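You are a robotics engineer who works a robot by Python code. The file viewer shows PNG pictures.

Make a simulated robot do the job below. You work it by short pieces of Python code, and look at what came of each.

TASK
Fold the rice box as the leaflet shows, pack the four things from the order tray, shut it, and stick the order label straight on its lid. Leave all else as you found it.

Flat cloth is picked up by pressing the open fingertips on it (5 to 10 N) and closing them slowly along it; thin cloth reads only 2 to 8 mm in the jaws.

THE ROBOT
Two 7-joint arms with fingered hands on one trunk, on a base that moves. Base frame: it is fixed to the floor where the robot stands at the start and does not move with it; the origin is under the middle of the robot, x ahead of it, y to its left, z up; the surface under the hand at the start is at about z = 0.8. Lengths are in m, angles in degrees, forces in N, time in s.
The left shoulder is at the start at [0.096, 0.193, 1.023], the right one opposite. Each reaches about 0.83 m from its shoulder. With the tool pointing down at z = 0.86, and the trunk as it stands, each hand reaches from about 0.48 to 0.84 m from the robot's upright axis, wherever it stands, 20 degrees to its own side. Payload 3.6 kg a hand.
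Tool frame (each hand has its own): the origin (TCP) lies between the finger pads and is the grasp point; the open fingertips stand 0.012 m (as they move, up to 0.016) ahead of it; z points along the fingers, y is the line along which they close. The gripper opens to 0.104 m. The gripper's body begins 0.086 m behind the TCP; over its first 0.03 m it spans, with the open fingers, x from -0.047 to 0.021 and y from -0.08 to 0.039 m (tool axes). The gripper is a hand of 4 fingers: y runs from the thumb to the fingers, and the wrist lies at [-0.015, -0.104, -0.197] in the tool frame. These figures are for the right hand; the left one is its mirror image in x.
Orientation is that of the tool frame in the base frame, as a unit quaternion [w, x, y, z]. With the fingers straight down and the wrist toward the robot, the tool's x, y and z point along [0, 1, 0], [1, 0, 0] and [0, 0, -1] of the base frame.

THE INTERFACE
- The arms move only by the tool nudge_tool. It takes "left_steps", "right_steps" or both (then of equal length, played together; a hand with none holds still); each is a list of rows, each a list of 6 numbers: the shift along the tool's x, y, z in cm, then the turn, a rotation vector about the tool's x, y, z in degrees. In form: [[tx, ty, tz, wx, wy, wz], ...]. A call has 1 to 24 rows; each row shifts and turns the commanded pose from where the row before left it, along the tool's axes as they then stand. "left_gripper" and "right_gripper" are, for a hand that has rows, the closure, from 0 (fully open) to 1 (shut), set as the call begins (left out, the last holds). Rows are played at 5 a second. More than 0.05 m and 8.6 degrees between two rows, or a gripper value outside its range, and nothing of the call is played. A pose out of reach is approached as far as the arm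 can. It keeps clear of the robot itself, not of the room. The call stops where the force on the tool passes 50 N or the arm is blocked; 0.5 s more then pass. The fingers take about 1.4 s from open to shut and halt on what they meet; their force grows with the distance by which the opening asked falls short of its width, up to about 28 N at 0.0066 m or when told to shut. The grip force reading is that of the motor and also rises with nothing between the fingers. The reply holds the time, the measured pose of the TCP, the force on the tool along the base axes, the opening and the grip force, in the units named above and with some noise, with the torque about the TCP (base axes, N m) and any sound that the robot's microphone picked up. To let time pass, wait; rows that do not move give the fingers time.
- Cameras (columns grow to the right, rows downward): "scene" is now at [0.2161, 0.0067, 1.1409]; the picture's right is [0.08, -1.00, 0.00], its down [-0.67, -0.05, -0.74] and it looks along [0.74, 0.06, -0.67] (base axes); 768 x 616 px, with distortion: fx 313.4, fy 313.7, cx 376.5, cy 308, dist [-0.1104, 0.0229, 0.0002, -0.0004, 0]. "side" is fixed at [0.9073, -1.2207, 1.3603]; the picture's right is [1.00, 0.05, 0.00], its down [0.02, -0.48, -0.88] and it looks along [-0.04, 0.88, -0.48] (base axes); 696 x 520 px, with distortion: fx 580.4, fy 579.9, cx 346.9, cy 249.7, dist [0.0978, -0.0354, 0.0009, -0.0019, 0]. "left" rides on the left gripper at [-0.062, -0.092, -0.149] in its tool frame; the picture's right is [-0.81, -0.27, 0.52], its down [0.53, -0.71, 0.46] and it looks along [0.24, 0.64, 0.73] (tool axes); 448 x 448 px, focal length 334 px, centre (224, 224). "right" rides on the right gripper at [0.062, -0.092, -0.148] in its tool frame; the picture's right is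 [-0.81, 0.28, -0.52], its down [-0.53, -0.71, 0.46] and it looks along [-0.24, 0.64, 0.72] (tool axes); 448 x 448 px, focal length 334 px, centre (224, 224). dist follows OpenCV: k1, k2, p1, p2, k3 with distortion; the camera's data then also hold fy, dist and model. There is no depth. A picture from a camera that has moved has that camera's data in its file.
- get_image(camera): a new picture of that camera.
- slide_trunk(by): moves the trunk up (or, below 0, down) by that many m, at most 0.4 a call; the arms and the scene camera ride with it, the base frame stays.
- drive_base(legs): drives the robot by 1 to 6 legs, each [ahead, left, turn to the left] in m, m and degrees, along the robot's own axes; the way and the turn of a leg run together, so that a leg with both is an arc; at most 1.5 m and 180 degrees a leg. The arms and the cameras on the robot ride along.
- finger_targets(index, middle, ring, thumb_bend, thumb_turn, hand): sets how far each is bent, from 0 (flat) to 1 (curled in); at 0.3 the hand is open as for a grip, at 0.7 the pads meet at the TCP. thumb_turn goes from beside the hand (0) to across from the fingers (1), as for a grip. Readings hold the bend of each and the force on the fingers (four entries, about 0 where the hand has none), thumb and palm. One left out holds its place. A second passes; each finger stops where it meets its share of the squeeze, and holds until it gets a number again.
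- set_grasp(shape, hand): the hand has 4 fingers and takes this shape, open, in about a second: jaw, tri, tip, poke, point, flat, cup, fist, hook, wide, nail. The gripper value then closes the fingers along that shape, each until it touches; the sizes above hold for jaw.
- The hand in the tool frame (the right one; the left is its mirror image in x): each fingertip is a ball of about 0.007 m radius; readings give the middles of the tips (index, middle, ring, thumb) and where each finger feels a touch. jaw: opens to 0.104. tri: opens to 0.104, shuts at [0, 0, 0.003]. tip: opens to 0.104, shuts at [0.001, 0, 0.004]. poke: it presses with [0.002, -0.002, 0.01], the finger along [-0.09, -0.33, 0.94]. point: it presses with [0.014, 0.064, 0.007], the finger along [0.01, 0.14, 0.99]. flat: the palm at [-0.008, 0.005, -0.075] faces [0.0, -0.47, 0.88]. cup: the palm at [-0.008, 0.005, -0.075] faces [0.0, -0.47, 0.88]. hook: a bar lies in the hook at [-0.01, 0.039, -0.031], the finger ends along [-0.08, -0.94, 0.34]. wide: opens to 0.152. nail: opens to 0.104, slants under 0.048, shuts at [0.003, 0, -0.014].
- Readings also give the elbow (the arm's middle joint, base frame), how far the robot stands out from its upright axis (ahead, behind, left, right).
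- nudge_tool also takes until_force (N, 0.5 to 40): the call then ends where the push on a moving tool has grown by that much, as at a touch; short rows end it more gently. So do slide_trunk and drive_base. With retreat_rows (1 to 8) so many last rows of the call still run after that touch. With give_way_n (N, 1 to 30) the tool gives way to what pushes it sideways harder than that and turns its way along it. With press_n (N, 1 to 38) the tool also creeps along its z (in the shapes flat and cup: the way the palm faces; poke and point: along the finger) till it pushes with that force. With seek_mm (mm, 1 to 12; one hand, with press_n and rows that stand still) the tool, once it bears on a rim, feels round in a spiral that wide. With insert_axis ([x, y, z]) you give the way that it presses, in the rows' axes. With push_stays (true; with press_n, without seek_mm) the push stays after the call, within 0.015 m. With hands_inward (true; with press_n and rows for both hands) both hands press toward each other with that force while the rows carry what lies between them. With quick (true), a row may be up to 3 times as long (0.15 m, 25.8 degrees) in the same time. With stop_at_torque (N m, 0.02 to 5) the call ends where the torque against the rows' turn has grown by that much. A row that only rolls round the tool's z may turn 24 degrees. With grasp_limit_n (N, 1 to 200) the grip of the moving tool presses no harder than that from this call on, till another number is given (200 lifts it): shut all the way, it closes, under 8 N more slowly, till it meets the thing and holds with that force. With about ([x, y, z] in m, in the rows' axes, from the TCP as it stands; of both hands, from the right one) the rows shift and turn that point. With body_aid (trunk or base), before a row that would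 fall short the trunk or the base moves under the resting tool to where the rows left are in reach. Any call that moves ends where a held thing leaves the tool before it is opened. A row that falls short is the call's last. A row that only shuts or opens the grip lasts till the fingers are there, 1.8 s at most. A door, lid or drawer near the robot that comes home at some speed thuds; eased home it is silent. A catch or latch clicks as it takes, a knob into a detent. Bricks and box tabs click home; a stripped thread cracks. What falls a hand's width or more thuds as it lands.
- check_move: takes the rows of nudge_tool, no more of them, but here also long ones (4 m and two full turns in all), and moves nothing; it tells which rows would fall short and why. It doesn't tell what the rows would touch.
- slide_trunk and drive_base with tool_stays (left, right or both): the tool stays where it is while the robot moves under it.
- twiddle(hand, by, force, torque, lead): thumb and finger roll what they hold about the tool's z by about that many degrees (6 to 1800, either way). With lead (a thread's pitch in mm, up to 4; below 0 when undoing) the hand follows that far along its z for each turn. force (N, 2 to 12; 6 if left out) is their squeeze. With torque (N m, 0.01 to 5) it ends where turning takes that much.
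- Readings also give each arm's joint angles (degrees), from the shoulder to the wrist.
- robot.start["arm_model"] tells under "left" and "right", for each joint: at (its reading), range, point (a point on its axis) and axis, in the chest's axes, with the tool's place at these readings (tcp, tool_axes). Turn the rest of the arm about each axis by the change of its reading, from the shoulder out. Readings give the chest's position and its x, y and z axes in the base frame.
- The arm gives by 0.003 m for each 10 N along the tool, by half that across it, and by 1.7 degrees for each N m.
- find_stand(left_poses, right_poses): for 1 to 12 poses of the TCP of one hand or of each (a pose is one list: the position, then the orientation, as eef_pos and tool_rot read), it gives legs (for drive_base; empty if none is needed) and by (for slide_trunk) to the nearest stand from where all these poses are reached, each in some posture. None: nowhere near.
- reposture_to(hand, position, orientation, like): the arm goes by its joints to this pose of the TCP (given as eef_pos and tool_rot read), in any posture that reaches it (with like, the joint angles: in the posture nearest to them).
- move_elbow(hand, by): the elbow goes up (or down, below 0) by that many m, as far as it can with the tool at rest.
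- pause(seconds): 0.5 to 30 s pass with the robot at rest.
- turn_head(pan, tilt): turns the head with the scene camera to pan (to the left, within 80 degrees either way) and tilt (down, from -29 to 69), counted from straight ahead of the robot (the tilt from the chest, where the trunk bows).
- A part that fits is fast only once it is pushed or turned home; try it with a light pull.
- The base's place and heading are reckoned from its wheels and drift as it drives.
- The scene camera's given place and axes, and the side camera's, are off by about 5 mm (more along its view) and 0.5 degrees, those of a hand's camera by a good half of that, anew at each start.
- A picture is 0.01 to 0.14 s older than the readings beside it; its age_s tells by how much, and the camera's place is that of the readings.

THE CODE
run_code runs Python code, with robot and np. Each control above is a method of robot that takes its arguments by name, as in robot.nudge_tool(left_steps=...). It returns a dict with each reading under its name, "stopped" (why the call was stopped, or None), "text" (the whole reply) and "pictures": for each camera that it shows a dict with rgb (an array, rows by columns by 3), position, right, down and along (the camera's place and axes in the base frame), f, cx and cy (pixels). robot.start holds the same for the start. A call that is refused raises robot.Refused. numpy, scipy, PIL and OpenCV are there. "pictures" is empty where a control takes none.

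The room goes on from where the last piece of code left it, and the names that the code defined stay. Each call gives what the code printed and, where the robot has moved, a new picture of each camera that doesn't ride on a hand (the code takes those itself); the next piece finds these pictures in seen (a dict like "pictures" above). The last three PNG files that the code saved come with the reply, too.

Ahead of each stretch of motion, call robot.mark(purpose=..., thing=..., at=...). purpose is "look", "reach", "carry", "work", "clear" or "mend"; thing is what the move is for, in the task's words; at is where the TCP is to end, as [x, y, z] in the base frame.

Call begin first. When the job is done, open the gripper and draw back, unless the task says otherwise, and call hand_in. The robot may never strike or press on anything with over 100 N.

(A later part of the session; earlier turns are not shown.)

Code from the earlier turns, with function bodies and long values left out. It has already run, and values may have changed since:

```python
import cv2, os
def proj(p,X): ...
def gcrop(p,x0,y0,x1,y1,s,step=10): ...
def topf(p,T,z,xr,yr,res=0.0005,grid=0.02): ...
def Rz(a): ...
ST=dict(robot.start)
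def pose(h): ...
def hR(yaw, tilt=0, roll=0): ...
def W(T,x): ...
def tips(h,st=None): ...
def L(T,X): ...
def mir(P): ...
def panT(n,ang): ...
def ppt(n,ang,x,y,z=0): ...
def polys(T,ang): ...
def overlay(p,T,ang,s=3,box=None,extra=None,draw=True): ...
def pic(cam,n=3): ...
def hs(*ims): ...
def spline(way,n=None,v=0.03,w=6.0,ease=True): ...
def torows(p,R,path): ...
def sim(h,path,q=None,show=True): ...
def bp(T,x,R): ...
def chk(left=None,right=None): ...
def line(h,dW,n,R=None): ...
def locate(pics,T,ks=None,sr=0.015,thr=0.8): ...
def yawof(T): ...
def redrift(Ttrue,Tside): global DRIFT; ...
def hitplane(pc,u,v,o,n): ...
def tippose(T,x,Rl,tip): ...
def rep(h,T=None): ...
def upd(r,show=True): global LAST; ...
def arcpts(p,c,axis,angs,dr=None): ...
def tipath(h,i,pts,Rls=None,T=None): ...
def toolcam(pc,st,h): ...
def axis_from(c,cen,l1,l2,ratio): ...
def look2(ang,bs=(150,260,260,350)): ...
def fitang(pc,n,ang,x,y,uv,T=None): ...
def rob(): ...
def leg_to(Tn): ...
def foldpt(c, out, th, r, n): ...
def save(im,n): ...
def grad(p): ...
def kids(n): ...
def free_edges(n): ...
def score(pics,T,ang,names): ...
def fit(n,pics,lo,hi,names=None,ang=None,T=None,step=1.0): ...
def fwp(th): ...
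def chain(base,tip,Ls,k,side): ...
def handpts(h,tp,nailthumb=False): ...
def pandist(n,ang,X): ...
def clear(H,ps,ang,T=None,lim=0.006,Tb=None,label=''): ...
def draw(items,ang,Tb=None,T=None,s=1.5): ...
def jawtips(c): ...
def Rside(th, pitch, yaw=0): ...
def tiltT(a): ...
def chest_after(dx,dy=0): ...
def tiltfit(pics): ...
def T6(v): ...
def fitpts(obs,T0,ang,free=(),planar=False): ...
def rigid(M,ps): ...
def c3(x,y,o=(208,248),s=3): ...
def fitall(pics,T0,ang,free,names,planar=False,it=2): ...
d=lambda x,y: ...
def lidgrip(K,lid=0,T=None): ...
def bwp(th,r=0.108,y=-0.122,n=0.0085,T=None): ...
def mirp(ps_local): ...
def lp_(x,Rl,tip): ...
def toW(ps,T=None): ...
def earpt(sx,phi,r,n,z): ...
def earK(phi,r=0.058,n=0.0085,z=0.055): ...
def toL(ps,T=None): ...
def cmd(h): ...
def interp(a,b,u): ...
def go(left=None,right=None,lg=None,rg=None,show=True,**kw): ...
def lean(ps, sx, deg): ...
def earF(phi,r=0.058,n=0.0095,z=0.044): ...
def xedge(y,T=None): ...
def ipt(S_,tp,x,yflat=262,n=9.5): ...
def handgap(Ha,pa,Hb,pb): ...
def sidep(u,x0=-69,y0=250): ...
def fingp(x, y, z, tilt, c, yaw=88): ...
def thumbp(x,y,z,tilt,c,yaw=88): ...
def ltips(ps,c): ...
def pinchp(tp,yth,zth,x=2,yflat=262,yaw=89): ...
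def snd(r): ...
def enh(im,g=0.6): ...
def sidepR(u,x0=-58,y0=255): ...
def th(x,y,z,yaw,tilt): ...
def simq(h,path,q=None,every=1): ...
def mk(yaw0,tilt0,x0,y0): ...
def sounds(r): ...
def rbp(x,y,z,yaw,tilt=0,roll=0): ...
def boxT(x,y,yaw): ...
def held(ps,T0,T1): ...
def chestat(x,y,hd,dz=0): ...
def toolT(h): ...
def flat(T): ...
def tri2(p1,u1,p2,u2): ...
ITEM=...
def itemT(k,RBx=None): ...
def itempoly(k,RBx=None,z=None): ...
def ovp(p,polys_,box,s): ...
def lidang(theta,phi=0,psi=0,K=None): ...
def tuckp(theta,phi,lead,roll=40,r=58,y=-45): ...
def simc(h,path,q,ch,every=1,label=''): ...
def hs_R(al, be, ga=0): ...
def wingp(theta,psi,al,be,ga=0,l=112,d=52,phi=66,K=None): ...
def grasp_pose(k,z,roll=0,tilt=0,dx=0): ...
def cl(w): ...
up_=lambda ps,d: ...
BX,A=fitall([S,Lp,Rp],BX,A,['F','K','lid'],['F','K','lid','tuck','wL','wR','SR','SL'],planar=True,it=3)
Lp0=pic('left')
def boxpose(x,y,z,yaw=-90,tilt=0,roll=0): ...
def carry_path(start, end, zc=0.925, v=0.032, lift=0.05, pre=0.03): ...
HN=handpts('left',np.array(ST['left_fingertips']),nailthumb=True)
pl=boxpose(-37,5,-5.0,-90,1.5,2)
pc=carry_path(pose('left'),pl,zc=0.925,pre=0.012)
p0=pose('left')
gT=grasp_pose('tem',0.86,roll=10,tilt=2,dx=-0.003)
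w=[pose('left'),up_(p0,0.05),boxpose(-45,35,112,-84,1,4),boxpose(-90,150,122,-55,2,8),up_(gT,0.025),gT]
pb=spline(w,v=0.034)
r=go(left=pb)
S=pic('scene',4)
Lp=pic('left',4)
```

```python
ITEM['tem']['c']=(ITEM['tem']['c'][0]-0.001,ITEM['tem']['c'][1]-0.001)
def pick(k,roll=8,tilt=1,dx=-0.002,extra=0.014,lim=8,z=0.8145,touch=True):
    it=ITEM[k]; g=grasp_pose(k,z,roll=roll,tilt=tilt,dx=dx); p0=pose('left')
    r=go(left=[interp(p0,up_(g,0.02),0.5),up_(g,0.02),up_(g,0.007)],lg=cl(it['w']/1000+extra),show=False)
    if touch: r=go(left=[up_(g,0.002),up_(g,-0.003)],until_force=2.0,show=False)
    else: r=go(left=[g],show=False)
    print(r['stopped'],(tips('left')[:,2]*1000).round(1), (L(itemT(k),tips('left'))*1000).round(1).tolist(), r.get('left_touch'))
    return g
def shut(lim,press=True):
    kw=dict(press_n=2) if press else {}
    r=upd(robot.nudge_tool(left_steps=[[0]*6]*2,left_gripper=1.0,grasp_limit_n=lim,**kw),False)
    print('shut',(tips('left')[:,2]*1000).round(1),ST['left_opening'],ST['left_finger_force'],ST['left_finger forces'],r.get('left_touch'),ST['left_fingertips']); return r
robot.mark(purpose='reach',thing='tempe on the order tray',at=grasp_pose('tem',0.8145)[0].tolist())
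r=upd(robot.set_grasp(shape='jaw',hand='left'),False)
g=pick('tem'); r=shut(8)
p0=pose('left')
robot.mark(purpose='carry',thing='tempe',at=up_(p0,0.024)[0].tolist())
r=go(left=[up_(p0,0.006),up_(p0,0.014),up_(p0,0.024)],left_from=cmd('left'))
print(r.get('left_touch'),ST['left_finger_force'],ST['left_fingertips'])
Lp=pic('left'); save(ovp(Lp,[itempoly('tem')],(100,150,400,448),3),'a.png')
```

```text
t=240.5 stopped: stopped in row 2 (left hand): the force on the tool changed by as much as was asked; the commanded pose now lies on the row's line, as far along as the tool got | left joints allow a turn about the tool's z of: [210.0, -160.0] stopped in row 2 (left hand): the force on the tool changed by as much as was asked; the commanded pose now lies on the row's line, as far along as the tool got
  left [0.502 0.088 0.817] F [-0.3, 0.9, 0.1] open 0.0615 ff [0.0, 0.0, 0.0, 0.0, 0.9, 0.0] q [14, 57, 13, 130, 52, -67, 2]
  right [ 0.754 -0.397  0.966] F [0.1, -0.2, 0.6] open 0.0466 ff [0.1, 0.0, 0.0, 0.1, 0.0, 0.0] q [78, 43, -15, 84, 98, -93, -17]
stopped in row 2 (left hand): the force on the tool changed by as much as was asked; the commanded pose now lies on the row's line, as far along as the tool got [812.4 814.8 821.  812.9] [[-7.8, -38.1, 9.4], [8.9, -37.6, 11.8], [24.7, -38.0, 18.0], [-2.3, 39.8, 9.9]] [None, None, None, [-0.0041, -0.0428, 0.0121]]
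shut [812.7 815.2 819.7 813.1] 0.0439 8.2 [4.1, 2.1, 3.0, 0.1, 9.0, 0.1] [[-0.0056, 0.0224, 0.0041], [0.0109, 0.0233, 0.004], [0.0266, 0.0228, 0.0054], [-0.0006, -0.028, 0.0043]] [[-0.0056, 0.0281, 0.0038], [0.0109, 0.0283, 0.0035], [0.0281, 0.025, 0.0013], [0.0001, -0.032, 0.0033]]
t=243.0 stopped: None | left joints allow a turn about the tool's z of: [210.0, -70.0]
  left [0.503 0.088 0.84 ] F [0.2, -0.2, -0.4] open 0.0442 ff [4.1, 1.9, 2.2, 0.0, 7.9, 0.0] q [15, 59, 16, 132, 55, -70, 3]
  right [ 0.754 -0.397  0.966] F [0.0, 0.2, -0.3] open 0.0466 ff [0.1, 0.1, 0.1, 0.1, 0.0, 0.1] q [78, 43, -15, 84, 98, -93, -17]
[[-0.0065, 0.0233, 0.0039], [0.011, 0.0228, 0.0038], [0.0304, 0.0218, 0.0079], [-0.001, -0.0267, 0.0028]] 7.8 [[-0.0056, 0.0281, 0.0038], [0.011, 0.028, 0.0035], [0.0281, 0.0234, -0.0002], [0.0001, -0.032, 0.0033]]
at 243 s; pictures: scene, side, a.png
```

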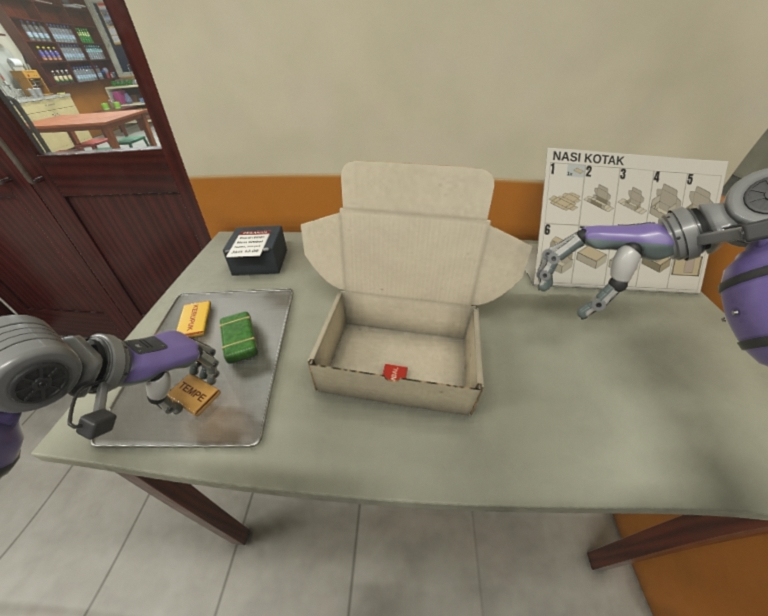

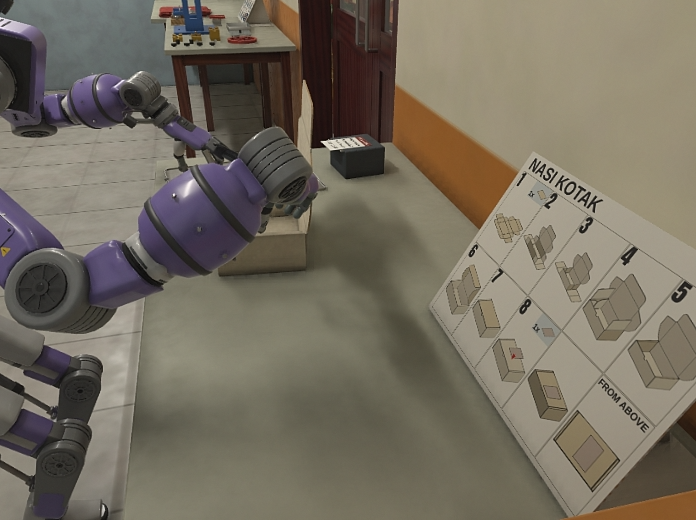

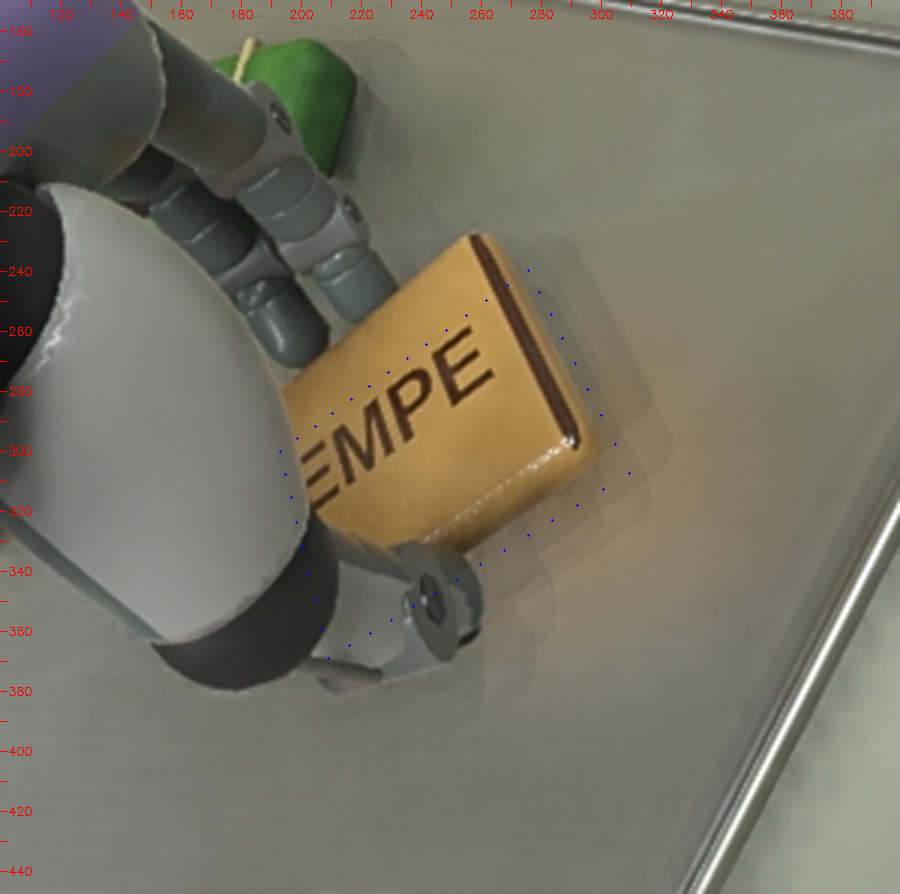

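```python
def place(k,name,pl,w_open,zc=0.935,chkonly=False,touch=True):
    pc=carry_path(pose('left'),pl,zc=zc,pre=0.007); sim('left',pc)
    H=handpts('left',np.array(ST['left_fingertips'])); worst={}
    import io,contextlib
    with contextlib.redirect_stdout(io.StringIO()):
        for ps in pc:
            for kk,v in clear(H,ps,A,lim=0.012).items(): worst[kk]=min(worst.get(kk,9),v)
        for kk,v in clear(handpts('left',jawtips(cl(w_open))),pl,A,lim=0.012).items(): worst['open '+kk]=v
    worst={kk:round(v*1000) for kk,v in worst.items() if 'base' not in kk and 'table' not in kk}; print(worst)
    if chkonly or (worst and min(worst.values())<1): return None
    robot.mark(purpose='carry',thing=name,at=pl[0].tolist())
    r=go(left=pc,show=False); assert not r['stopped'],r['stopped']
    r=go(left=[up_(pl,0.002),up_(pl,-0.002)],until_force=1.5,show=False); print(r['stopped']); rep('left')
    p0=pose('left'); robot.mark(purpose='clear',thing=name,at=up_(p0,0.05)[0].tolist())
    r=go(left=[up_(p0,0.001),up_(p0,0.004)],lg=cl(w_open),show=False); rep('left'); return p0
pl=boxpose(31,-7,13,-90,1,8)
p0=place('tem','tempe',pl,0.057)
if p0 is not None:
    gK=grasp_pose('ker',0.862,roll=15,tilt=2,dx=-0.003)
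    w=[pose('left'),up_(p0,0.05),boxpose(15,25,122,-87,1,9),boxpose(-5,190,130,-76,2,13),up_(gK,0.035),gK]
    pb=spline(w,v=0.034); sim('left',pb)
    H=handpts('left',jawtips(0.35))
    for ps in pb[2:12]: clear(H,ps,A,lim=0.015)
```

```text
left worst 0.0 max step 17 end [ 91.  23. -59.  80.  84. -71. -54.]
{}
None
left tips(box mm) [[26.0, -35.7, 7.9], [42.4, -35.5, 10.5], [58.2, -30.2, 16.8], [31.5, 24.5, 8.1]] F(box) [ 0.7 -0.1  1.4] ff [4.4, 2.2, 2.8, 0.0, 8.0, 0.0]
   tool tips [[-0.0056, 0.0281, 0.0038], [0.011, 0.028, 0.0035], [0.0276, 0.0228, -0.0007], [0.0001, -0.032, 0.0033]] touch [[-0.0063, 0.0227, 0.0035], [0.0109, 0.0232, 0.0043], [0.0269, 0.0212, 0.0075], [0.0007, -0.0276, 0.0033]]
left tips(box mm) [[26.0, -40.5, 10.6], [42.9, -41.3, 12.4], [57.8, -36.5, 18.7], [30.9, 29.1, 10.6]] F(box) [ 0.4 -0.2  0.4] ff [0.0, 0.0, 0.0, 0.0, 0.0, 0.0]
   tool tips [[-0.0056, 0.0324, 0.0038], [0.0114, 0.0333, 0.0044], [0.027, 0.0286, 0.0002], [-0.0005, -0.0372, 0.0033]] touch None
left worst 0.0 max step 8 end [ 87.  56. -39.  56. 100. -77. -87.]
at 249 s; pictures: scene, side
```

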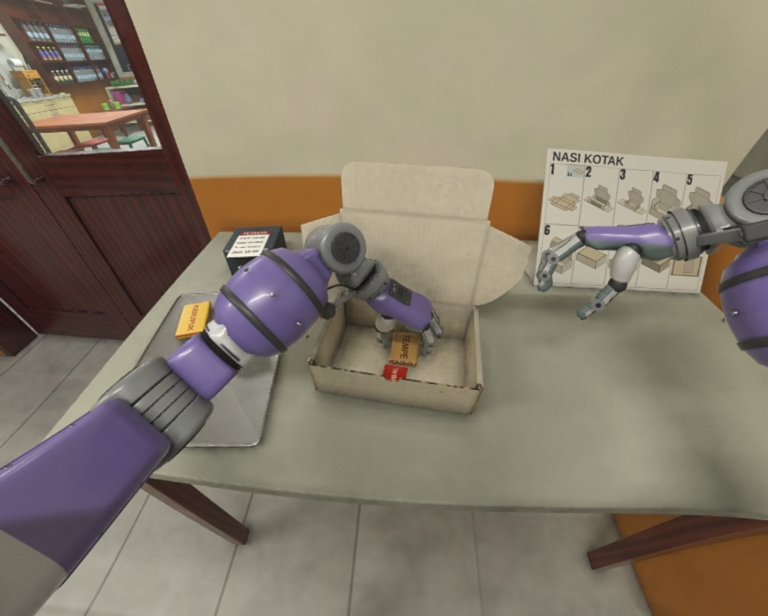

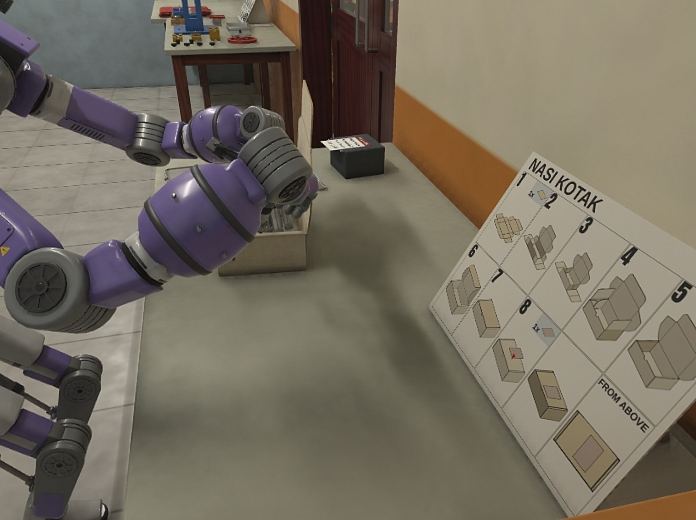

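```python
gK=grasp_pose('ker',0.858,roll=11,tilt=1,dx=-0.003)
w=[pose('left'),up_(p0,0.05),boxpose(15,25,122,-87,1,9),boxpose(-5,190,130,-76,1,11),up_(gK,0.035),gK]
pb=spline(w,v=0.036); sim('left',pb+[up_(gK,-0.045)]); chk(left=pb+[up_(gK,-0.045)])
robot.mark(purpose='reach',thing='kerupuk packet on the order tray',at=gK[0].tolist())
r=go(left=pb,lg=cl(0.066))
S=pic('scene',4); Lp=pic('left',4); Rp=pic('right',4)
save(hs(ovp(Lp,[itempoly('ker')],(100,150,400,448),3),overlay(S,BX,A,4,(300,280,500,430),draw=False)),'a.png')
TB=BX.copy(); save(hs(topf(S,TB,0.006,(-0.09,0.09),(-0.13,0.13),0.0004),topf(Rp,TB,0.006,(-0.09,0.09),(-0.13,0.13),0.0004)),'b.png')
```

```text
left worst 0.0 max step 9 end [ 89.  51. -42.  45.  99. -78. -93.]
every row is in reach
left fingertips at the last pose, as now bent (base frame): [[0.66, 0.214, 0.808], [0.674, 0.223, 0.811], [0.684, 0.236, 0.818], [0.624, 0.274, 0.809]]
t=253.1 stopped: None | left joints allow a turn about the tool's z of: [20.0, -220.0]
  left [0.645 0.243 0.858] F [0.2, 0.1, 0.1] open 0.0658 ff [0.0, 0.0, 0.1, 0.0, 0.0, 0.0] q [87, 47, -23, 48, 83, -88, -88]
  right [ 0.754 -0.397  0.966] F [-0.4, 0.2, 0.0] open 0.0466 ff [0.1, 0.1, 0.0, 0.1, 0.0, 0.0] q [78, 43, -15, 84, 98, -92, -18]
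at 253 s; pictures: scene, side, a.png, b.png
```

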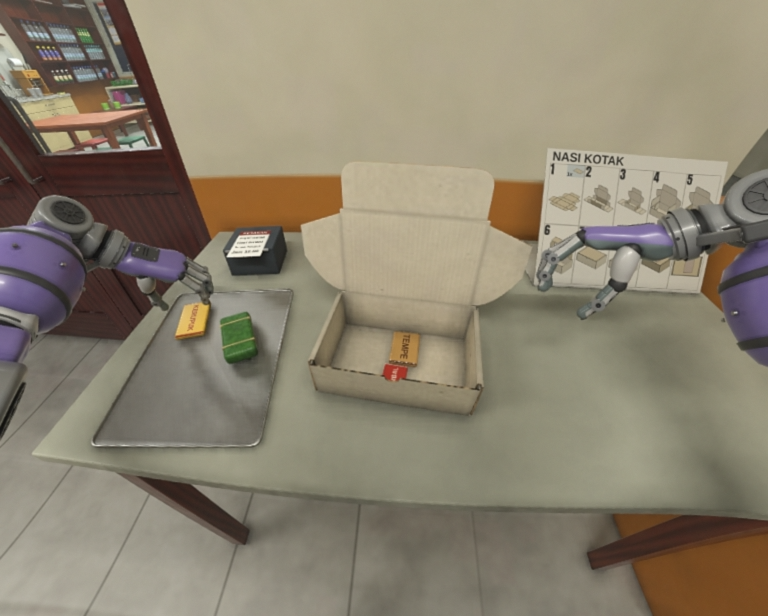

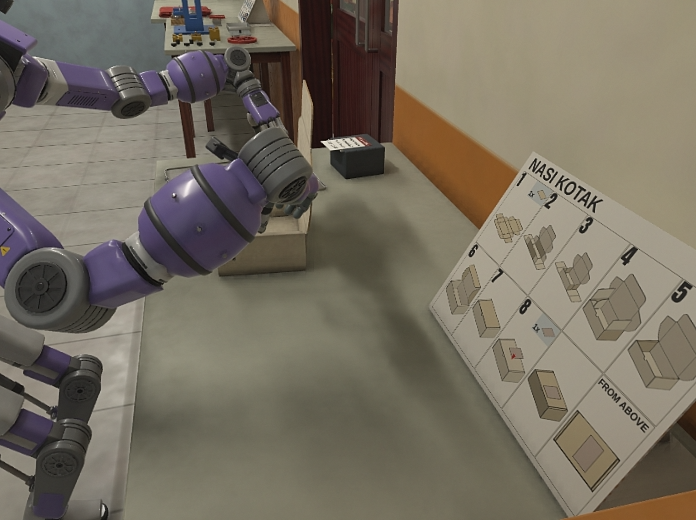

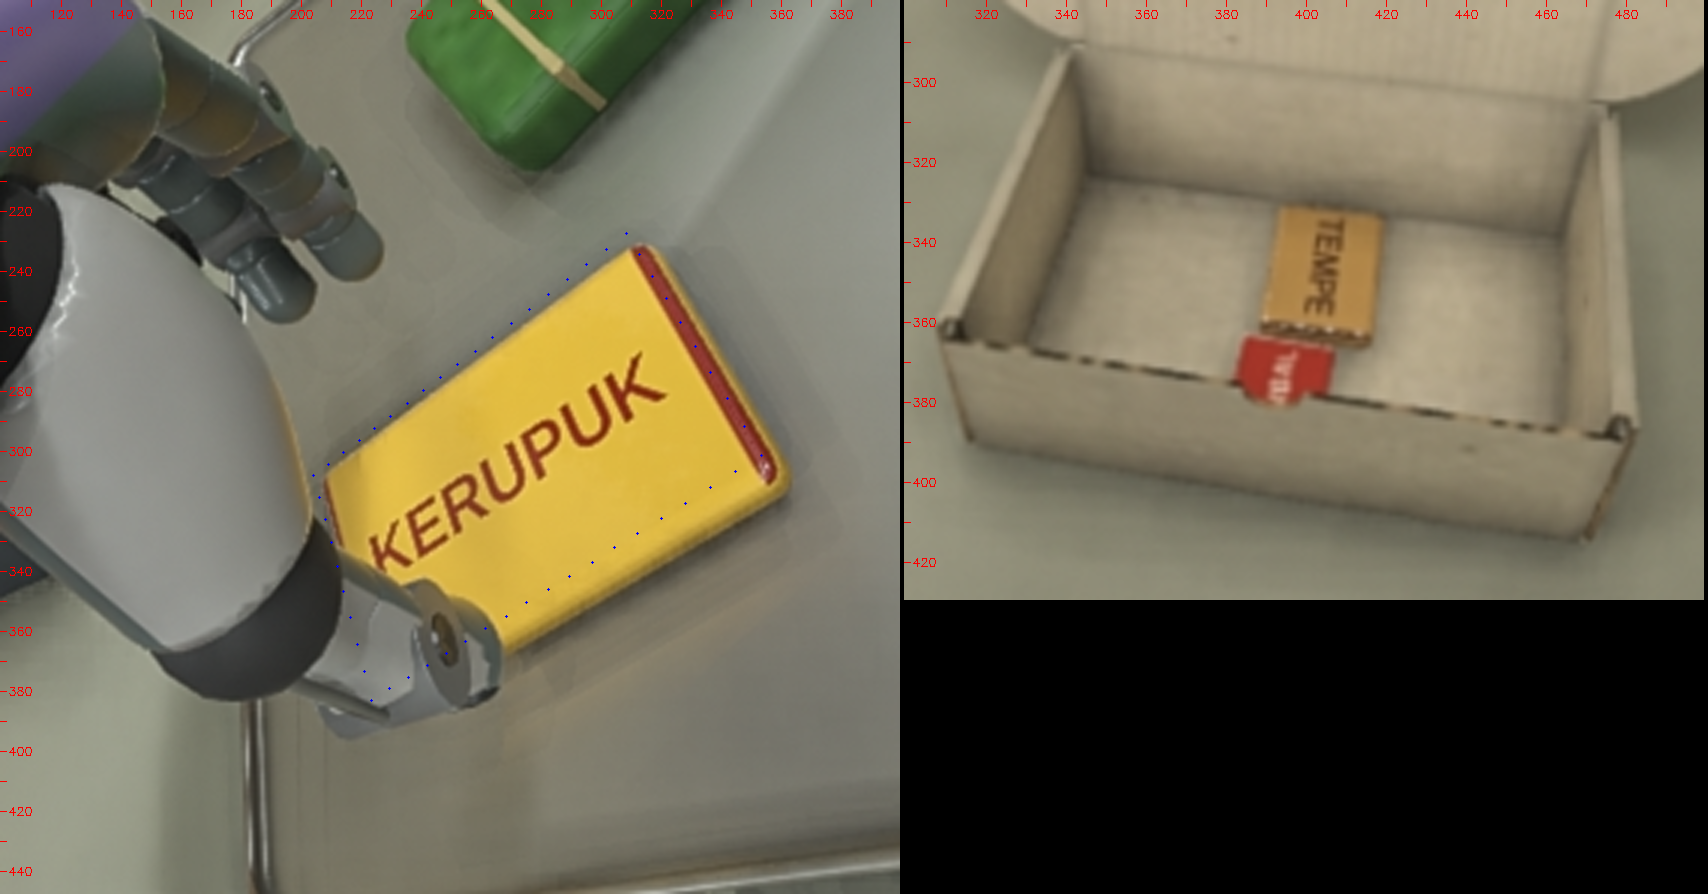

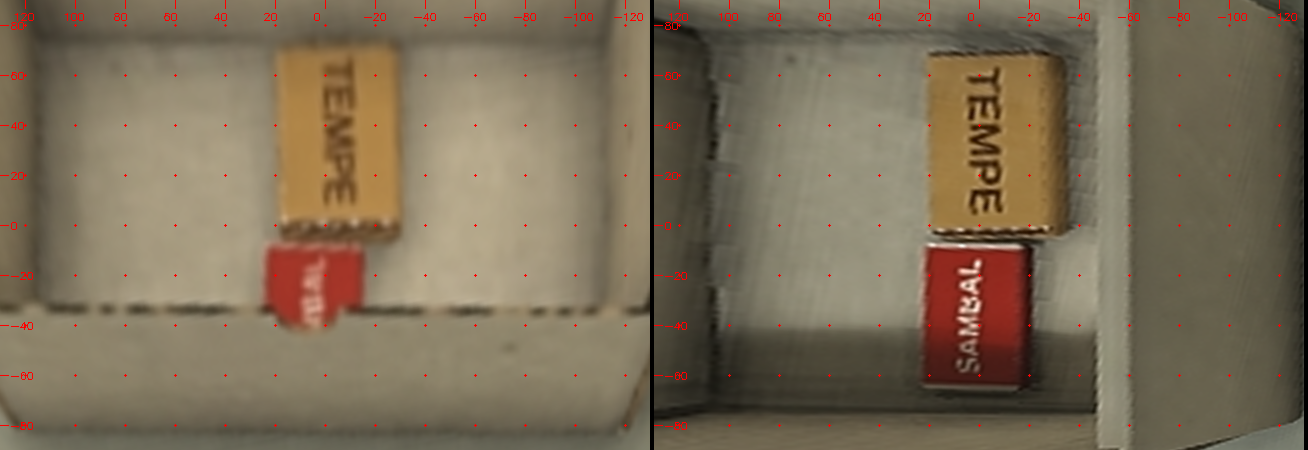

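```python
it=ITEM['ker']; d=Rz(it['ax'])@[-0.001,0.0025,0]; it['c']=(it['c'][0]+d[0],it['c'][1]+d[1]); it['w']=56
robot.mark(purpose='reach',thing='kerupuk packet on the order tray',at=grasp_pose('ker',0.8155)[0].tolist())
g=pick('ker',roll=11,tilt=1,dx=-0.003,extra=0.010,z=0.816); r=shut(6)
p0=pose('left')
robot.mark(purpose='carry',thing='kerupuk packet',at=up_(p0,0.024)[0].tolist())
r=go(left=[up_(p0,0.006),up_(p0,0.014),up_(p0,0.024)],left_from=cmd('left'))
print(r.get('left_touch'),ST['left_finger_force'],ST['left_fingertips'])
Lp=pic('left'); save(ovp(Lp,[itempoly('ker')+[0,0,0.024]],(100,150,400,448),3),'a.png')
place('ker','kerupuk packet',boxpose(-18,-62.5,13,-90,1,11),0.061,chkonly=True)
```

```text
t=255.3 stopped: stopped in row 2 (left hand): the force on the tool changed by as much as was asked; the commanded pose now lies on the row's line, as far along as the tool got | left joints allow a turn about the tool's z of: [10.0, -220.0] stopped in row 2 (left hand): the force on the tool changed by as much as was asked; the commanded pose now lies on the row's line, as far along as the tool got
  left [0.641 0.245 0.817] F [-0.2, -0.4, 0.6] open 0.0659 ff [0.3, 0.0, 0.1, 0.1, 0.3, 0.1] q [84, 46, -22, 45, 83, -85, -93]
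  right [ 0.754 -0.397  0.966] F [-0.4, 0.4, 0.2] open 0.0466 ff [0.1, 0.1, 0.1, 0.1, 0.2, 0.0] q [78, 43, -15, 84, 98, -92, -18]
stopped in row 2 (left hand): the force on the tool changed by as much as was asked; the commanded pose now lies on the row's line, as far along as the tool got [812.4 815.8 822.8 812.7] [[-7.4, -38.4, 9.4], [8.4, -38.8, 12.8], [23.4, -39.4, 19.8], [-1.7, 42.7, 9.7]] None
shut [812.1 815.4 822.1 813.1] 0.0531 6.3 [3.4, 2.0, 0.2, 0.0, 6.5, 0.1] [[-0.0074, 0.0294, 0.005], [0.0109, 0.0282, 0.0041], None, [-0.0012, -0.0322, 0.0046]] [[-0.006, 0.0339, 0.004], [0.0109, 0.0342, 0.004], [0.027, 0.0283, 0.0002], [0.0005, -0.0356, 0.0031]]
t=257.8 stopped: None | left joints allow a turn about the tool's z of: [20.0, -230.0]
  left [0.64  0.247 0.839] F [-0.1, -0.4, -0.5] open 0.0527 ff [3.2, 2.1, 0.5, 0.0, 5.7, 0.1] q [85, 47, -22, 46, 83, -87, -91]
  right [ 0.754 -0.397  0.967] F [-1.0, -0.5, 0.6] open 0.0466 ff [0.0, 0.0, 0.1, 0.0, 0.1, 0.0] q [78, 43, -15, 84, 98, -92, -18]
[[-0.0065, 0.0276, 0.0044], [0.0104, 0.0285, 0.0053], [0.0266, 0.0274, 0.0082], [0.0007, -0.0301, 0.003]] 5.8 [[-0.0061, 0.0343, 0.0041], [0.011, 0.0336, 0.0042], [0.027, 0.0283, 0.0002], [0.0005, -0.0356, 0.0031]]
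left worst 0.0 max step 7 end [ 90.  24. -66.  96.  76. -64. -39.]
{'idxD-TR': 3, 'idxM-TR': -4, 'idxD-IR': -3, 'idxM-IR': -6, 'midM-eFR': 2, 'idxD-eFR': 4, 'midD-eFR': 6, 'idxM-eFR': 1, 'midM-SR': 5, 'idxD-SR': 7, 'midD-SR': 9, 'idxM-SR': 4, 'midM-TR': -2, 'ringM-TR': -1, 'midD-TR': 2, 'ringD-TR': 5, 'idxP-TR': -4, 'midM-IR': -5, 'ringM-IR': -5, 'midD-IR': -1, 'ringD-IR': 1, 'idxP-eFR': 1, 'midP-eFR': 2, 'ringM-eKR': 3, 'ringD-eKR': 8, 'ringM-SR': 5, 'ringD-SR': 11, 'idxP-SR': 4, 'ringP-SR': 5, 'midP-SR': 5, 'ringP-TR': 1, 'midP-TR': -2, 'idxP-IR': -6, 'ringP-IR': -5, 'midP-IR': -5, 'ringM-eFR': 6, 'ringP-eFR': 6, 'midM-eKR': 12, 'midD-eKR': 12, 'ringP-eKR': 3, 'open midM-eFR': 3, 'open midD-eFR': 4, 'open ringD-eFR': 12, 'open idxP-eFR': 0, 'open idxD-eFR': 2, 'open idxM-eFR': 0, 'open midP-eFR': 3, 'open midM-SR': 6, 'open midD-SR': 7, 'open idxP-SR': 3, 'open idxD-SR': 5, 'open idxM-SR': 3, 'open midP-SR': 6, 'open midP-TR': 10, 'open idxP-TR': 10, 'open midM-IR': -4, 'open ringM-IR': 8, 'open midD-IR': -3, 'open ringD-IR': 5, 'open idxP-IR': -7, 'open idxD-IR': -5, 'open idxM-IR': -7, 'open midP-IR': -4}
at 258 s; pictures: scene, side, a.png
```

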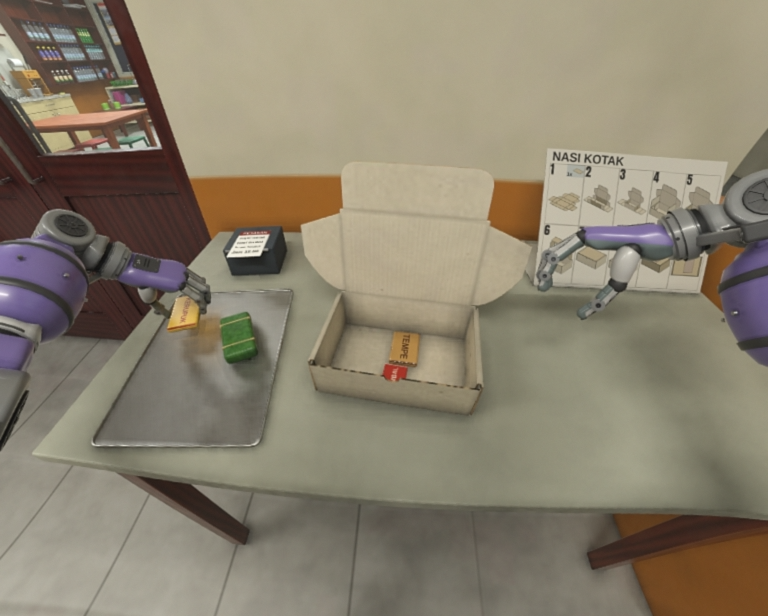

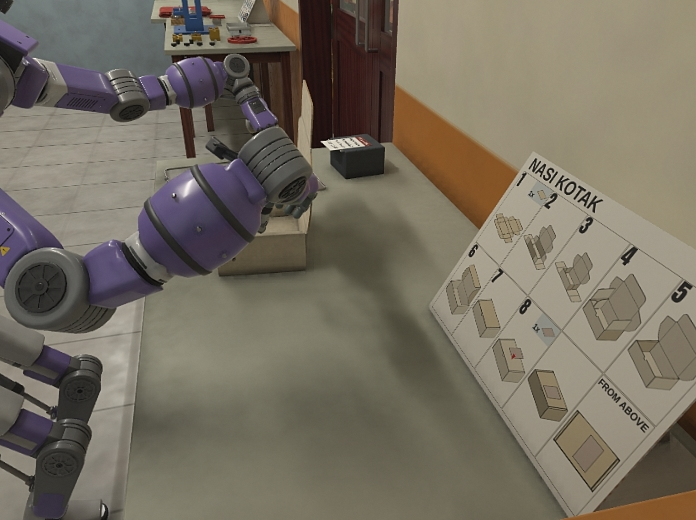

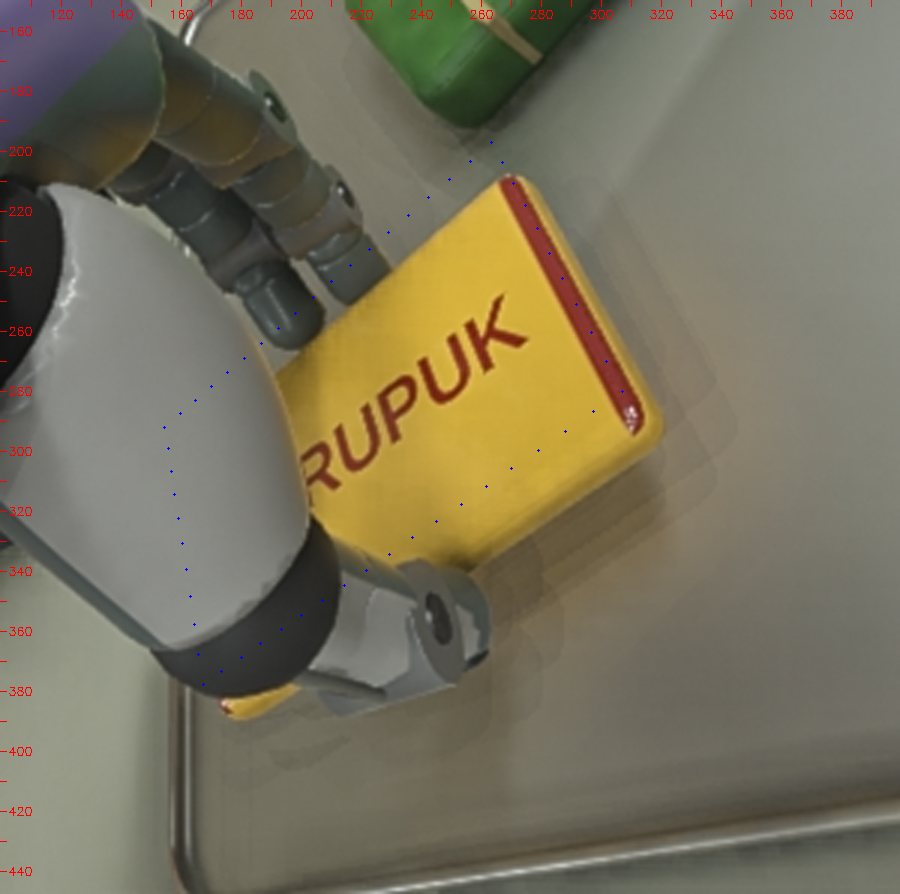

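```python
import io,contextlib
def clr(H,ps,ang=None,lim=0.012):
    with contextlib.redirect_stdout(io.StringIO()): res=clear(H,ps,A if ang is None else ang,lim=lim)
    res={k:round(v*1000) for k,v in res.items() if 'base' not in k and 'table' not in k}
    return dict(sorted(res.items(),key=lambda kv:kv[1])[:4])
for t,y in [(8,-61),(12,-61),(15,-61)]:
    print(t,y,clr(handpts('left',jawtips(cl(0.061))),boxpose(-18,y,13+34*np.sin(np.radians(t-1)),-90,t,11)))
for t,y in [(0,54),(-8,54),(0,51)]:
    print('parcel',t,y,clr(handpts('left',jawtips(cl(0.063))),boxpose(-12,y,24,-90,t,8)))
H=handpts('right',np.array(ST['right_fingertips'])); pr=pose('right')
im=gcrop(S,520,190,720,340,7)
for P_,r_ in zip(H[1]@pr[1].T+pr[0],H[2]):
    uv=proj(S,P_); cv2.circle(im,(int((uv[0]-520+.5)*7),int((uv[1]-190+.5)*7)),int(r_*313/np.dot(P_-S['position'],S['along'])*7),(0,255,0),1)
save(im,'a.png')
```

```text
8 -61 {'idxD-IR': -1, 'idxM-IR': -1, 'idxP-IR': 0, 'midM-IR': 1}
12 -61 {'idxD-IR': 0, 'idxM-IR': 0, 'midM-IR': 2, 'midD-IR': 2}
15 -61 {'idxD-IR': 2, 'idxM-IR': 2, 'midM-IR': 3, 'midD-IR': 3}
parcel 0 54 {'thP-IL': 3, 'thD-IL': 4, 'thenar-IL': 4, 'thenar-TL': 5}
parcel -8 54 {'thP-IL': 6, 'thD-IL': 7}
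parcel 0 51 {'thP-IL': 6, 'thD-IL': 7, 'thenar-IL': 7, 'thenar-TL': 8}
at 258 s; pictures: a.png
```

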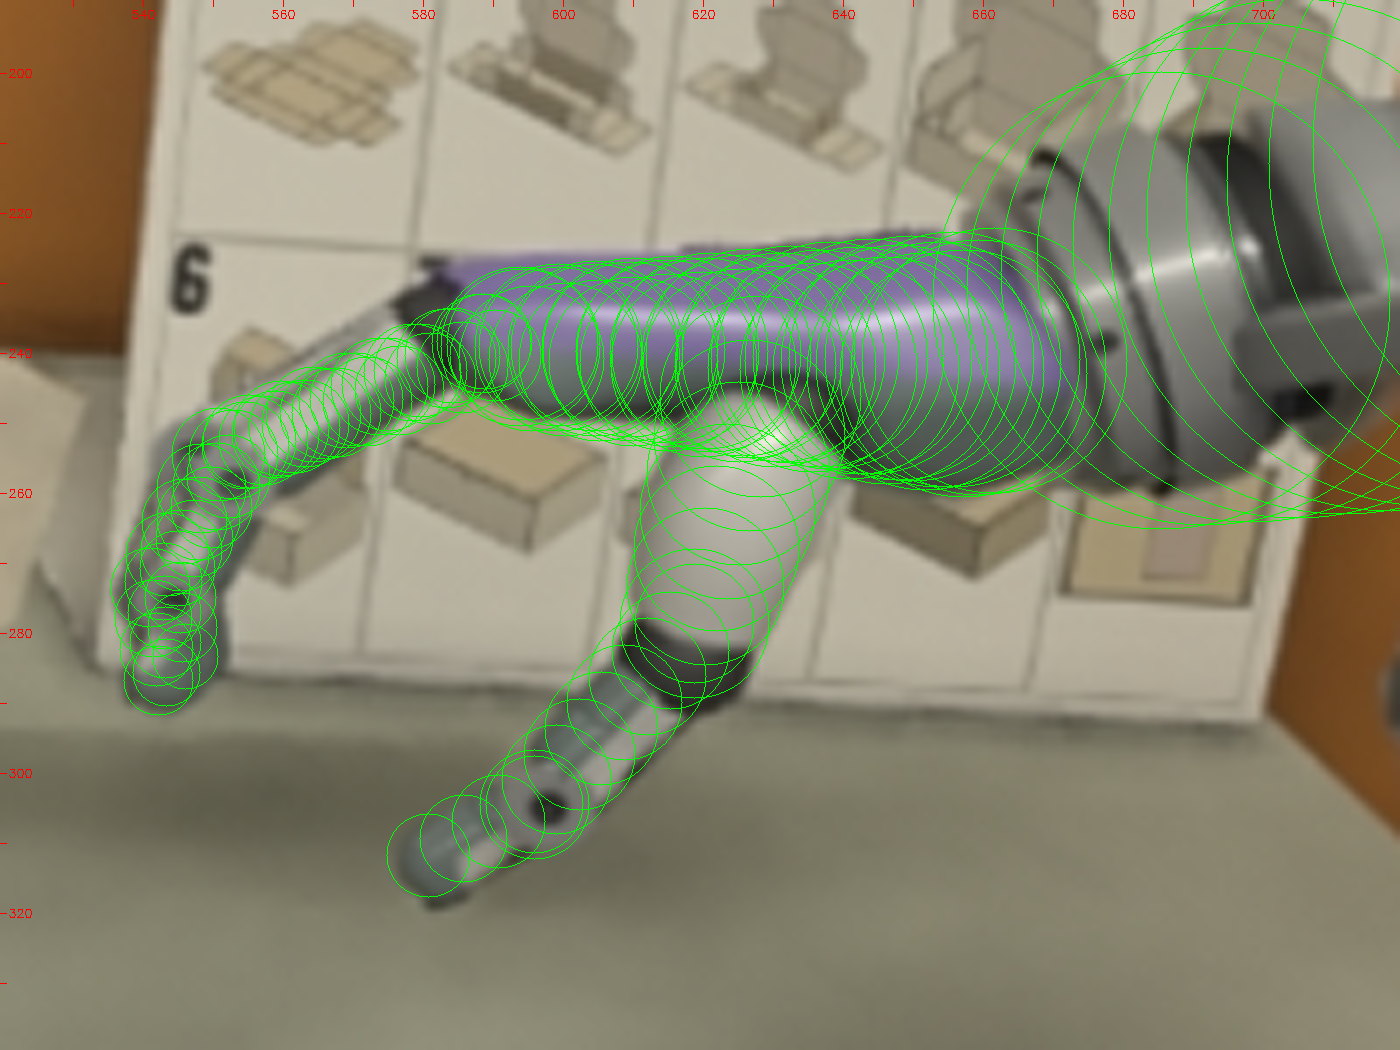

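```python
pl=boxpose(-18,-61,19.8,-90,12,11)
p0=pose('left')
w=[p0,up_(p0,0.03),boxpose(0,330,112,-72,4,11),boxpose(-22,150,132,-82,8,11),boxpose(-20,-15,122,-89,12,11),boxpose(-18,-54,85,-90,12,11),boxpose(-18,-60,45,-90,12,11),up_(pl,0.006)]
pc=spline(w,v=0.032); sim('left',pc)
H=handpts('left',np.array(ST['left_fingertips']))
cs=[clr(H,ps) for ps in pc]; print([c for c in cs if c])
assert min([min(c.values()) for c in cs if c])>=1
robot.mark(purpose='carry',thing='kerupuk packet',at=pl[0].tolist())
r=go(left=pc,show=False); assert not r['stopped'],r['stopped']
r=go(left=[up_(pl,0.002),up_(pl,-0.002)],until_force=1.5,show=False); print(r['stopped']); rep('left')
p0=pose('left'); robot.mark(purpose='clear',thing='kerupuk packet',at=up_(p0,0.05)[0].tolist())
r=go(left=[up_(p0,0.0005),up_(p0,0.002)],lg=cl(0.062),show=False); rep('left')
gP=grasp_pose('par',0.872,roll=8,tilt=-4,dx=-0.006)
w=[pose('left'),boxpose(-18,-58,45,-90,12,11),boxpose(-18,-40,100,-90,11,11),boxpose(-18,40,128,-84,6,10),boxpose(-8,190,126,-66,-1,9),up_(gP,0.018),gP]
pb=spline(w,v=0.036); sim('left',pb)
robot.mark(purpose='reach',thing='rice parcel on the order tray',at=gP[0].tolist())
r=go(left=pb)
S=pic('scene',4); Lp=pic('left',4); Rp=pic('right',4)
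save(hs(ovp(Lp,[itempoly('par'),itempoly('par',z=0)],(100,150,400,448),3),overlay(S,BX,A,4,(300,280,500,430),draw=False)),'a.png')
save(hs(topf(S,BX,0.006,(-0.09,0.09),(-0.13,0.13),0.0004),topf(Rp,BX,0.006,(-0.09,0.09),(-0.13,0.13),0.0004)),'b.png')
```

```text
left worst 0.0 max step 8 end [ 81.  26. -56.  96.  81. -61. -48.]
[{'idxD-TR': 8, 'idxM-TR': 8, 'idxD-IR': 8, 'idxM-IR': 8}, {'idxD-IR': 3, 'idxM-IR': 3, 'idxM-TR': 5, 'midM-IR': 5}, {'idxD-IR': 1, 'idxM-IR': 1, 'idxP-IR': 3, 'midM-IR': 4}]
t=263.9 stopped: stopped in row 2 (left hand): the force on the tool changed by as much as was asked; the commanded pose now lies on the row's line, as far along as the tool got | left joints allow a turn about the tool's z of: [150.0, -130.0] stopped in row 2 (left hand): the force on the tool changed by as much as was asked; the commanded pose now lies on the row's line, as far along as the tool got
  left [ 0.681 -0.245  0.822] F [-0.3, 0.6, 0.4] open 0.0524 ff [2.9, 2.7, 0.8, 0.0, 6.0, 0.1] q [72, 19, -42, 95, 72, -72, -52]
  right [ 0.754 -0.397  0.966] F [0.3, 0.1, 0.0] open 0.0466 ff [0.1, 0.1, 0.0, 0.0, 0.1, 0.0] q [78, 43, -15, 84, 98, -93, -17]
stopped in row 2 (left hand): the force on the tool changed by as much as was asked; the commanded pose now lies on the row's line, as far along as the tool got
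left tips(box mm) [[-24.2, -94.9, 20.4], [-7.4, -93.6, 23.5], [7.6, -86.6, 28.0], [-17.1, -25.5, 8.1]] F(box) [-0.2  0.6  0.4] ff [2.9, 2.7, 0.8, 0.0, 6.0, 0.1]
   tool tips [[-0.0061, 0.0343, 0.0041], [0.011, 0.0336, 0.0042], [0.0268, 0.0276, 0.0013], [0.0009, -0.0362, 0.0031]] touch [[-0.0064, 0.0291, 0.0037], [0.0109, 0.0276, 0.0041], [0.0265, 0.028, 0.0081], [0.002, -0.0303, 0.0025]]
left tips(box mm) [[-23.8, -97.9, 23.0], [-6.5, -99.1, 26.9], [7.9, -92.6, 32.0], [-17.9, -19.3, 8.2]] F(box) [-0.3  0.9  0.5] ff [0.0, 0.6, 0.0, 0.0, 0.0, 0.0]
   tool tips [[-0.006, 0.0369, 0.0041], [0.0116, 0.0388, 0.004], [0.027, 0.0334, 0.0006], [-0.0003, -0.0431, 0.0033]] touch [None, [0.011, 0.0658, -0.0345], None, None]
left worst 0.0 max step 5 end [ 82.  61. -42.  91.  88. -72. -44.]
t=269.1 stopped: None | left joints allow a turn about the tool's z of: [140.0, -110.0]
  left [0.63  0.115 0.874] F [0.7, 0.4, 0.2] open 0.0623 ff [0.0, 0.0, 0.0, 0.0, 0.0, 0.0] q [72, 52, -22, 92, 78, -84, -46]
  right [ 0.754 -0.397  0.966] F [-0.1, -0.7, -0.8] open 0.0466 ff [0.0, 0.0, 0.0, 0.0, 0.0, 0.0] q [78, 43, -15, 84, 98, -93, -17]
at 269 s; pictures: scene, side, a.png, b.png
```

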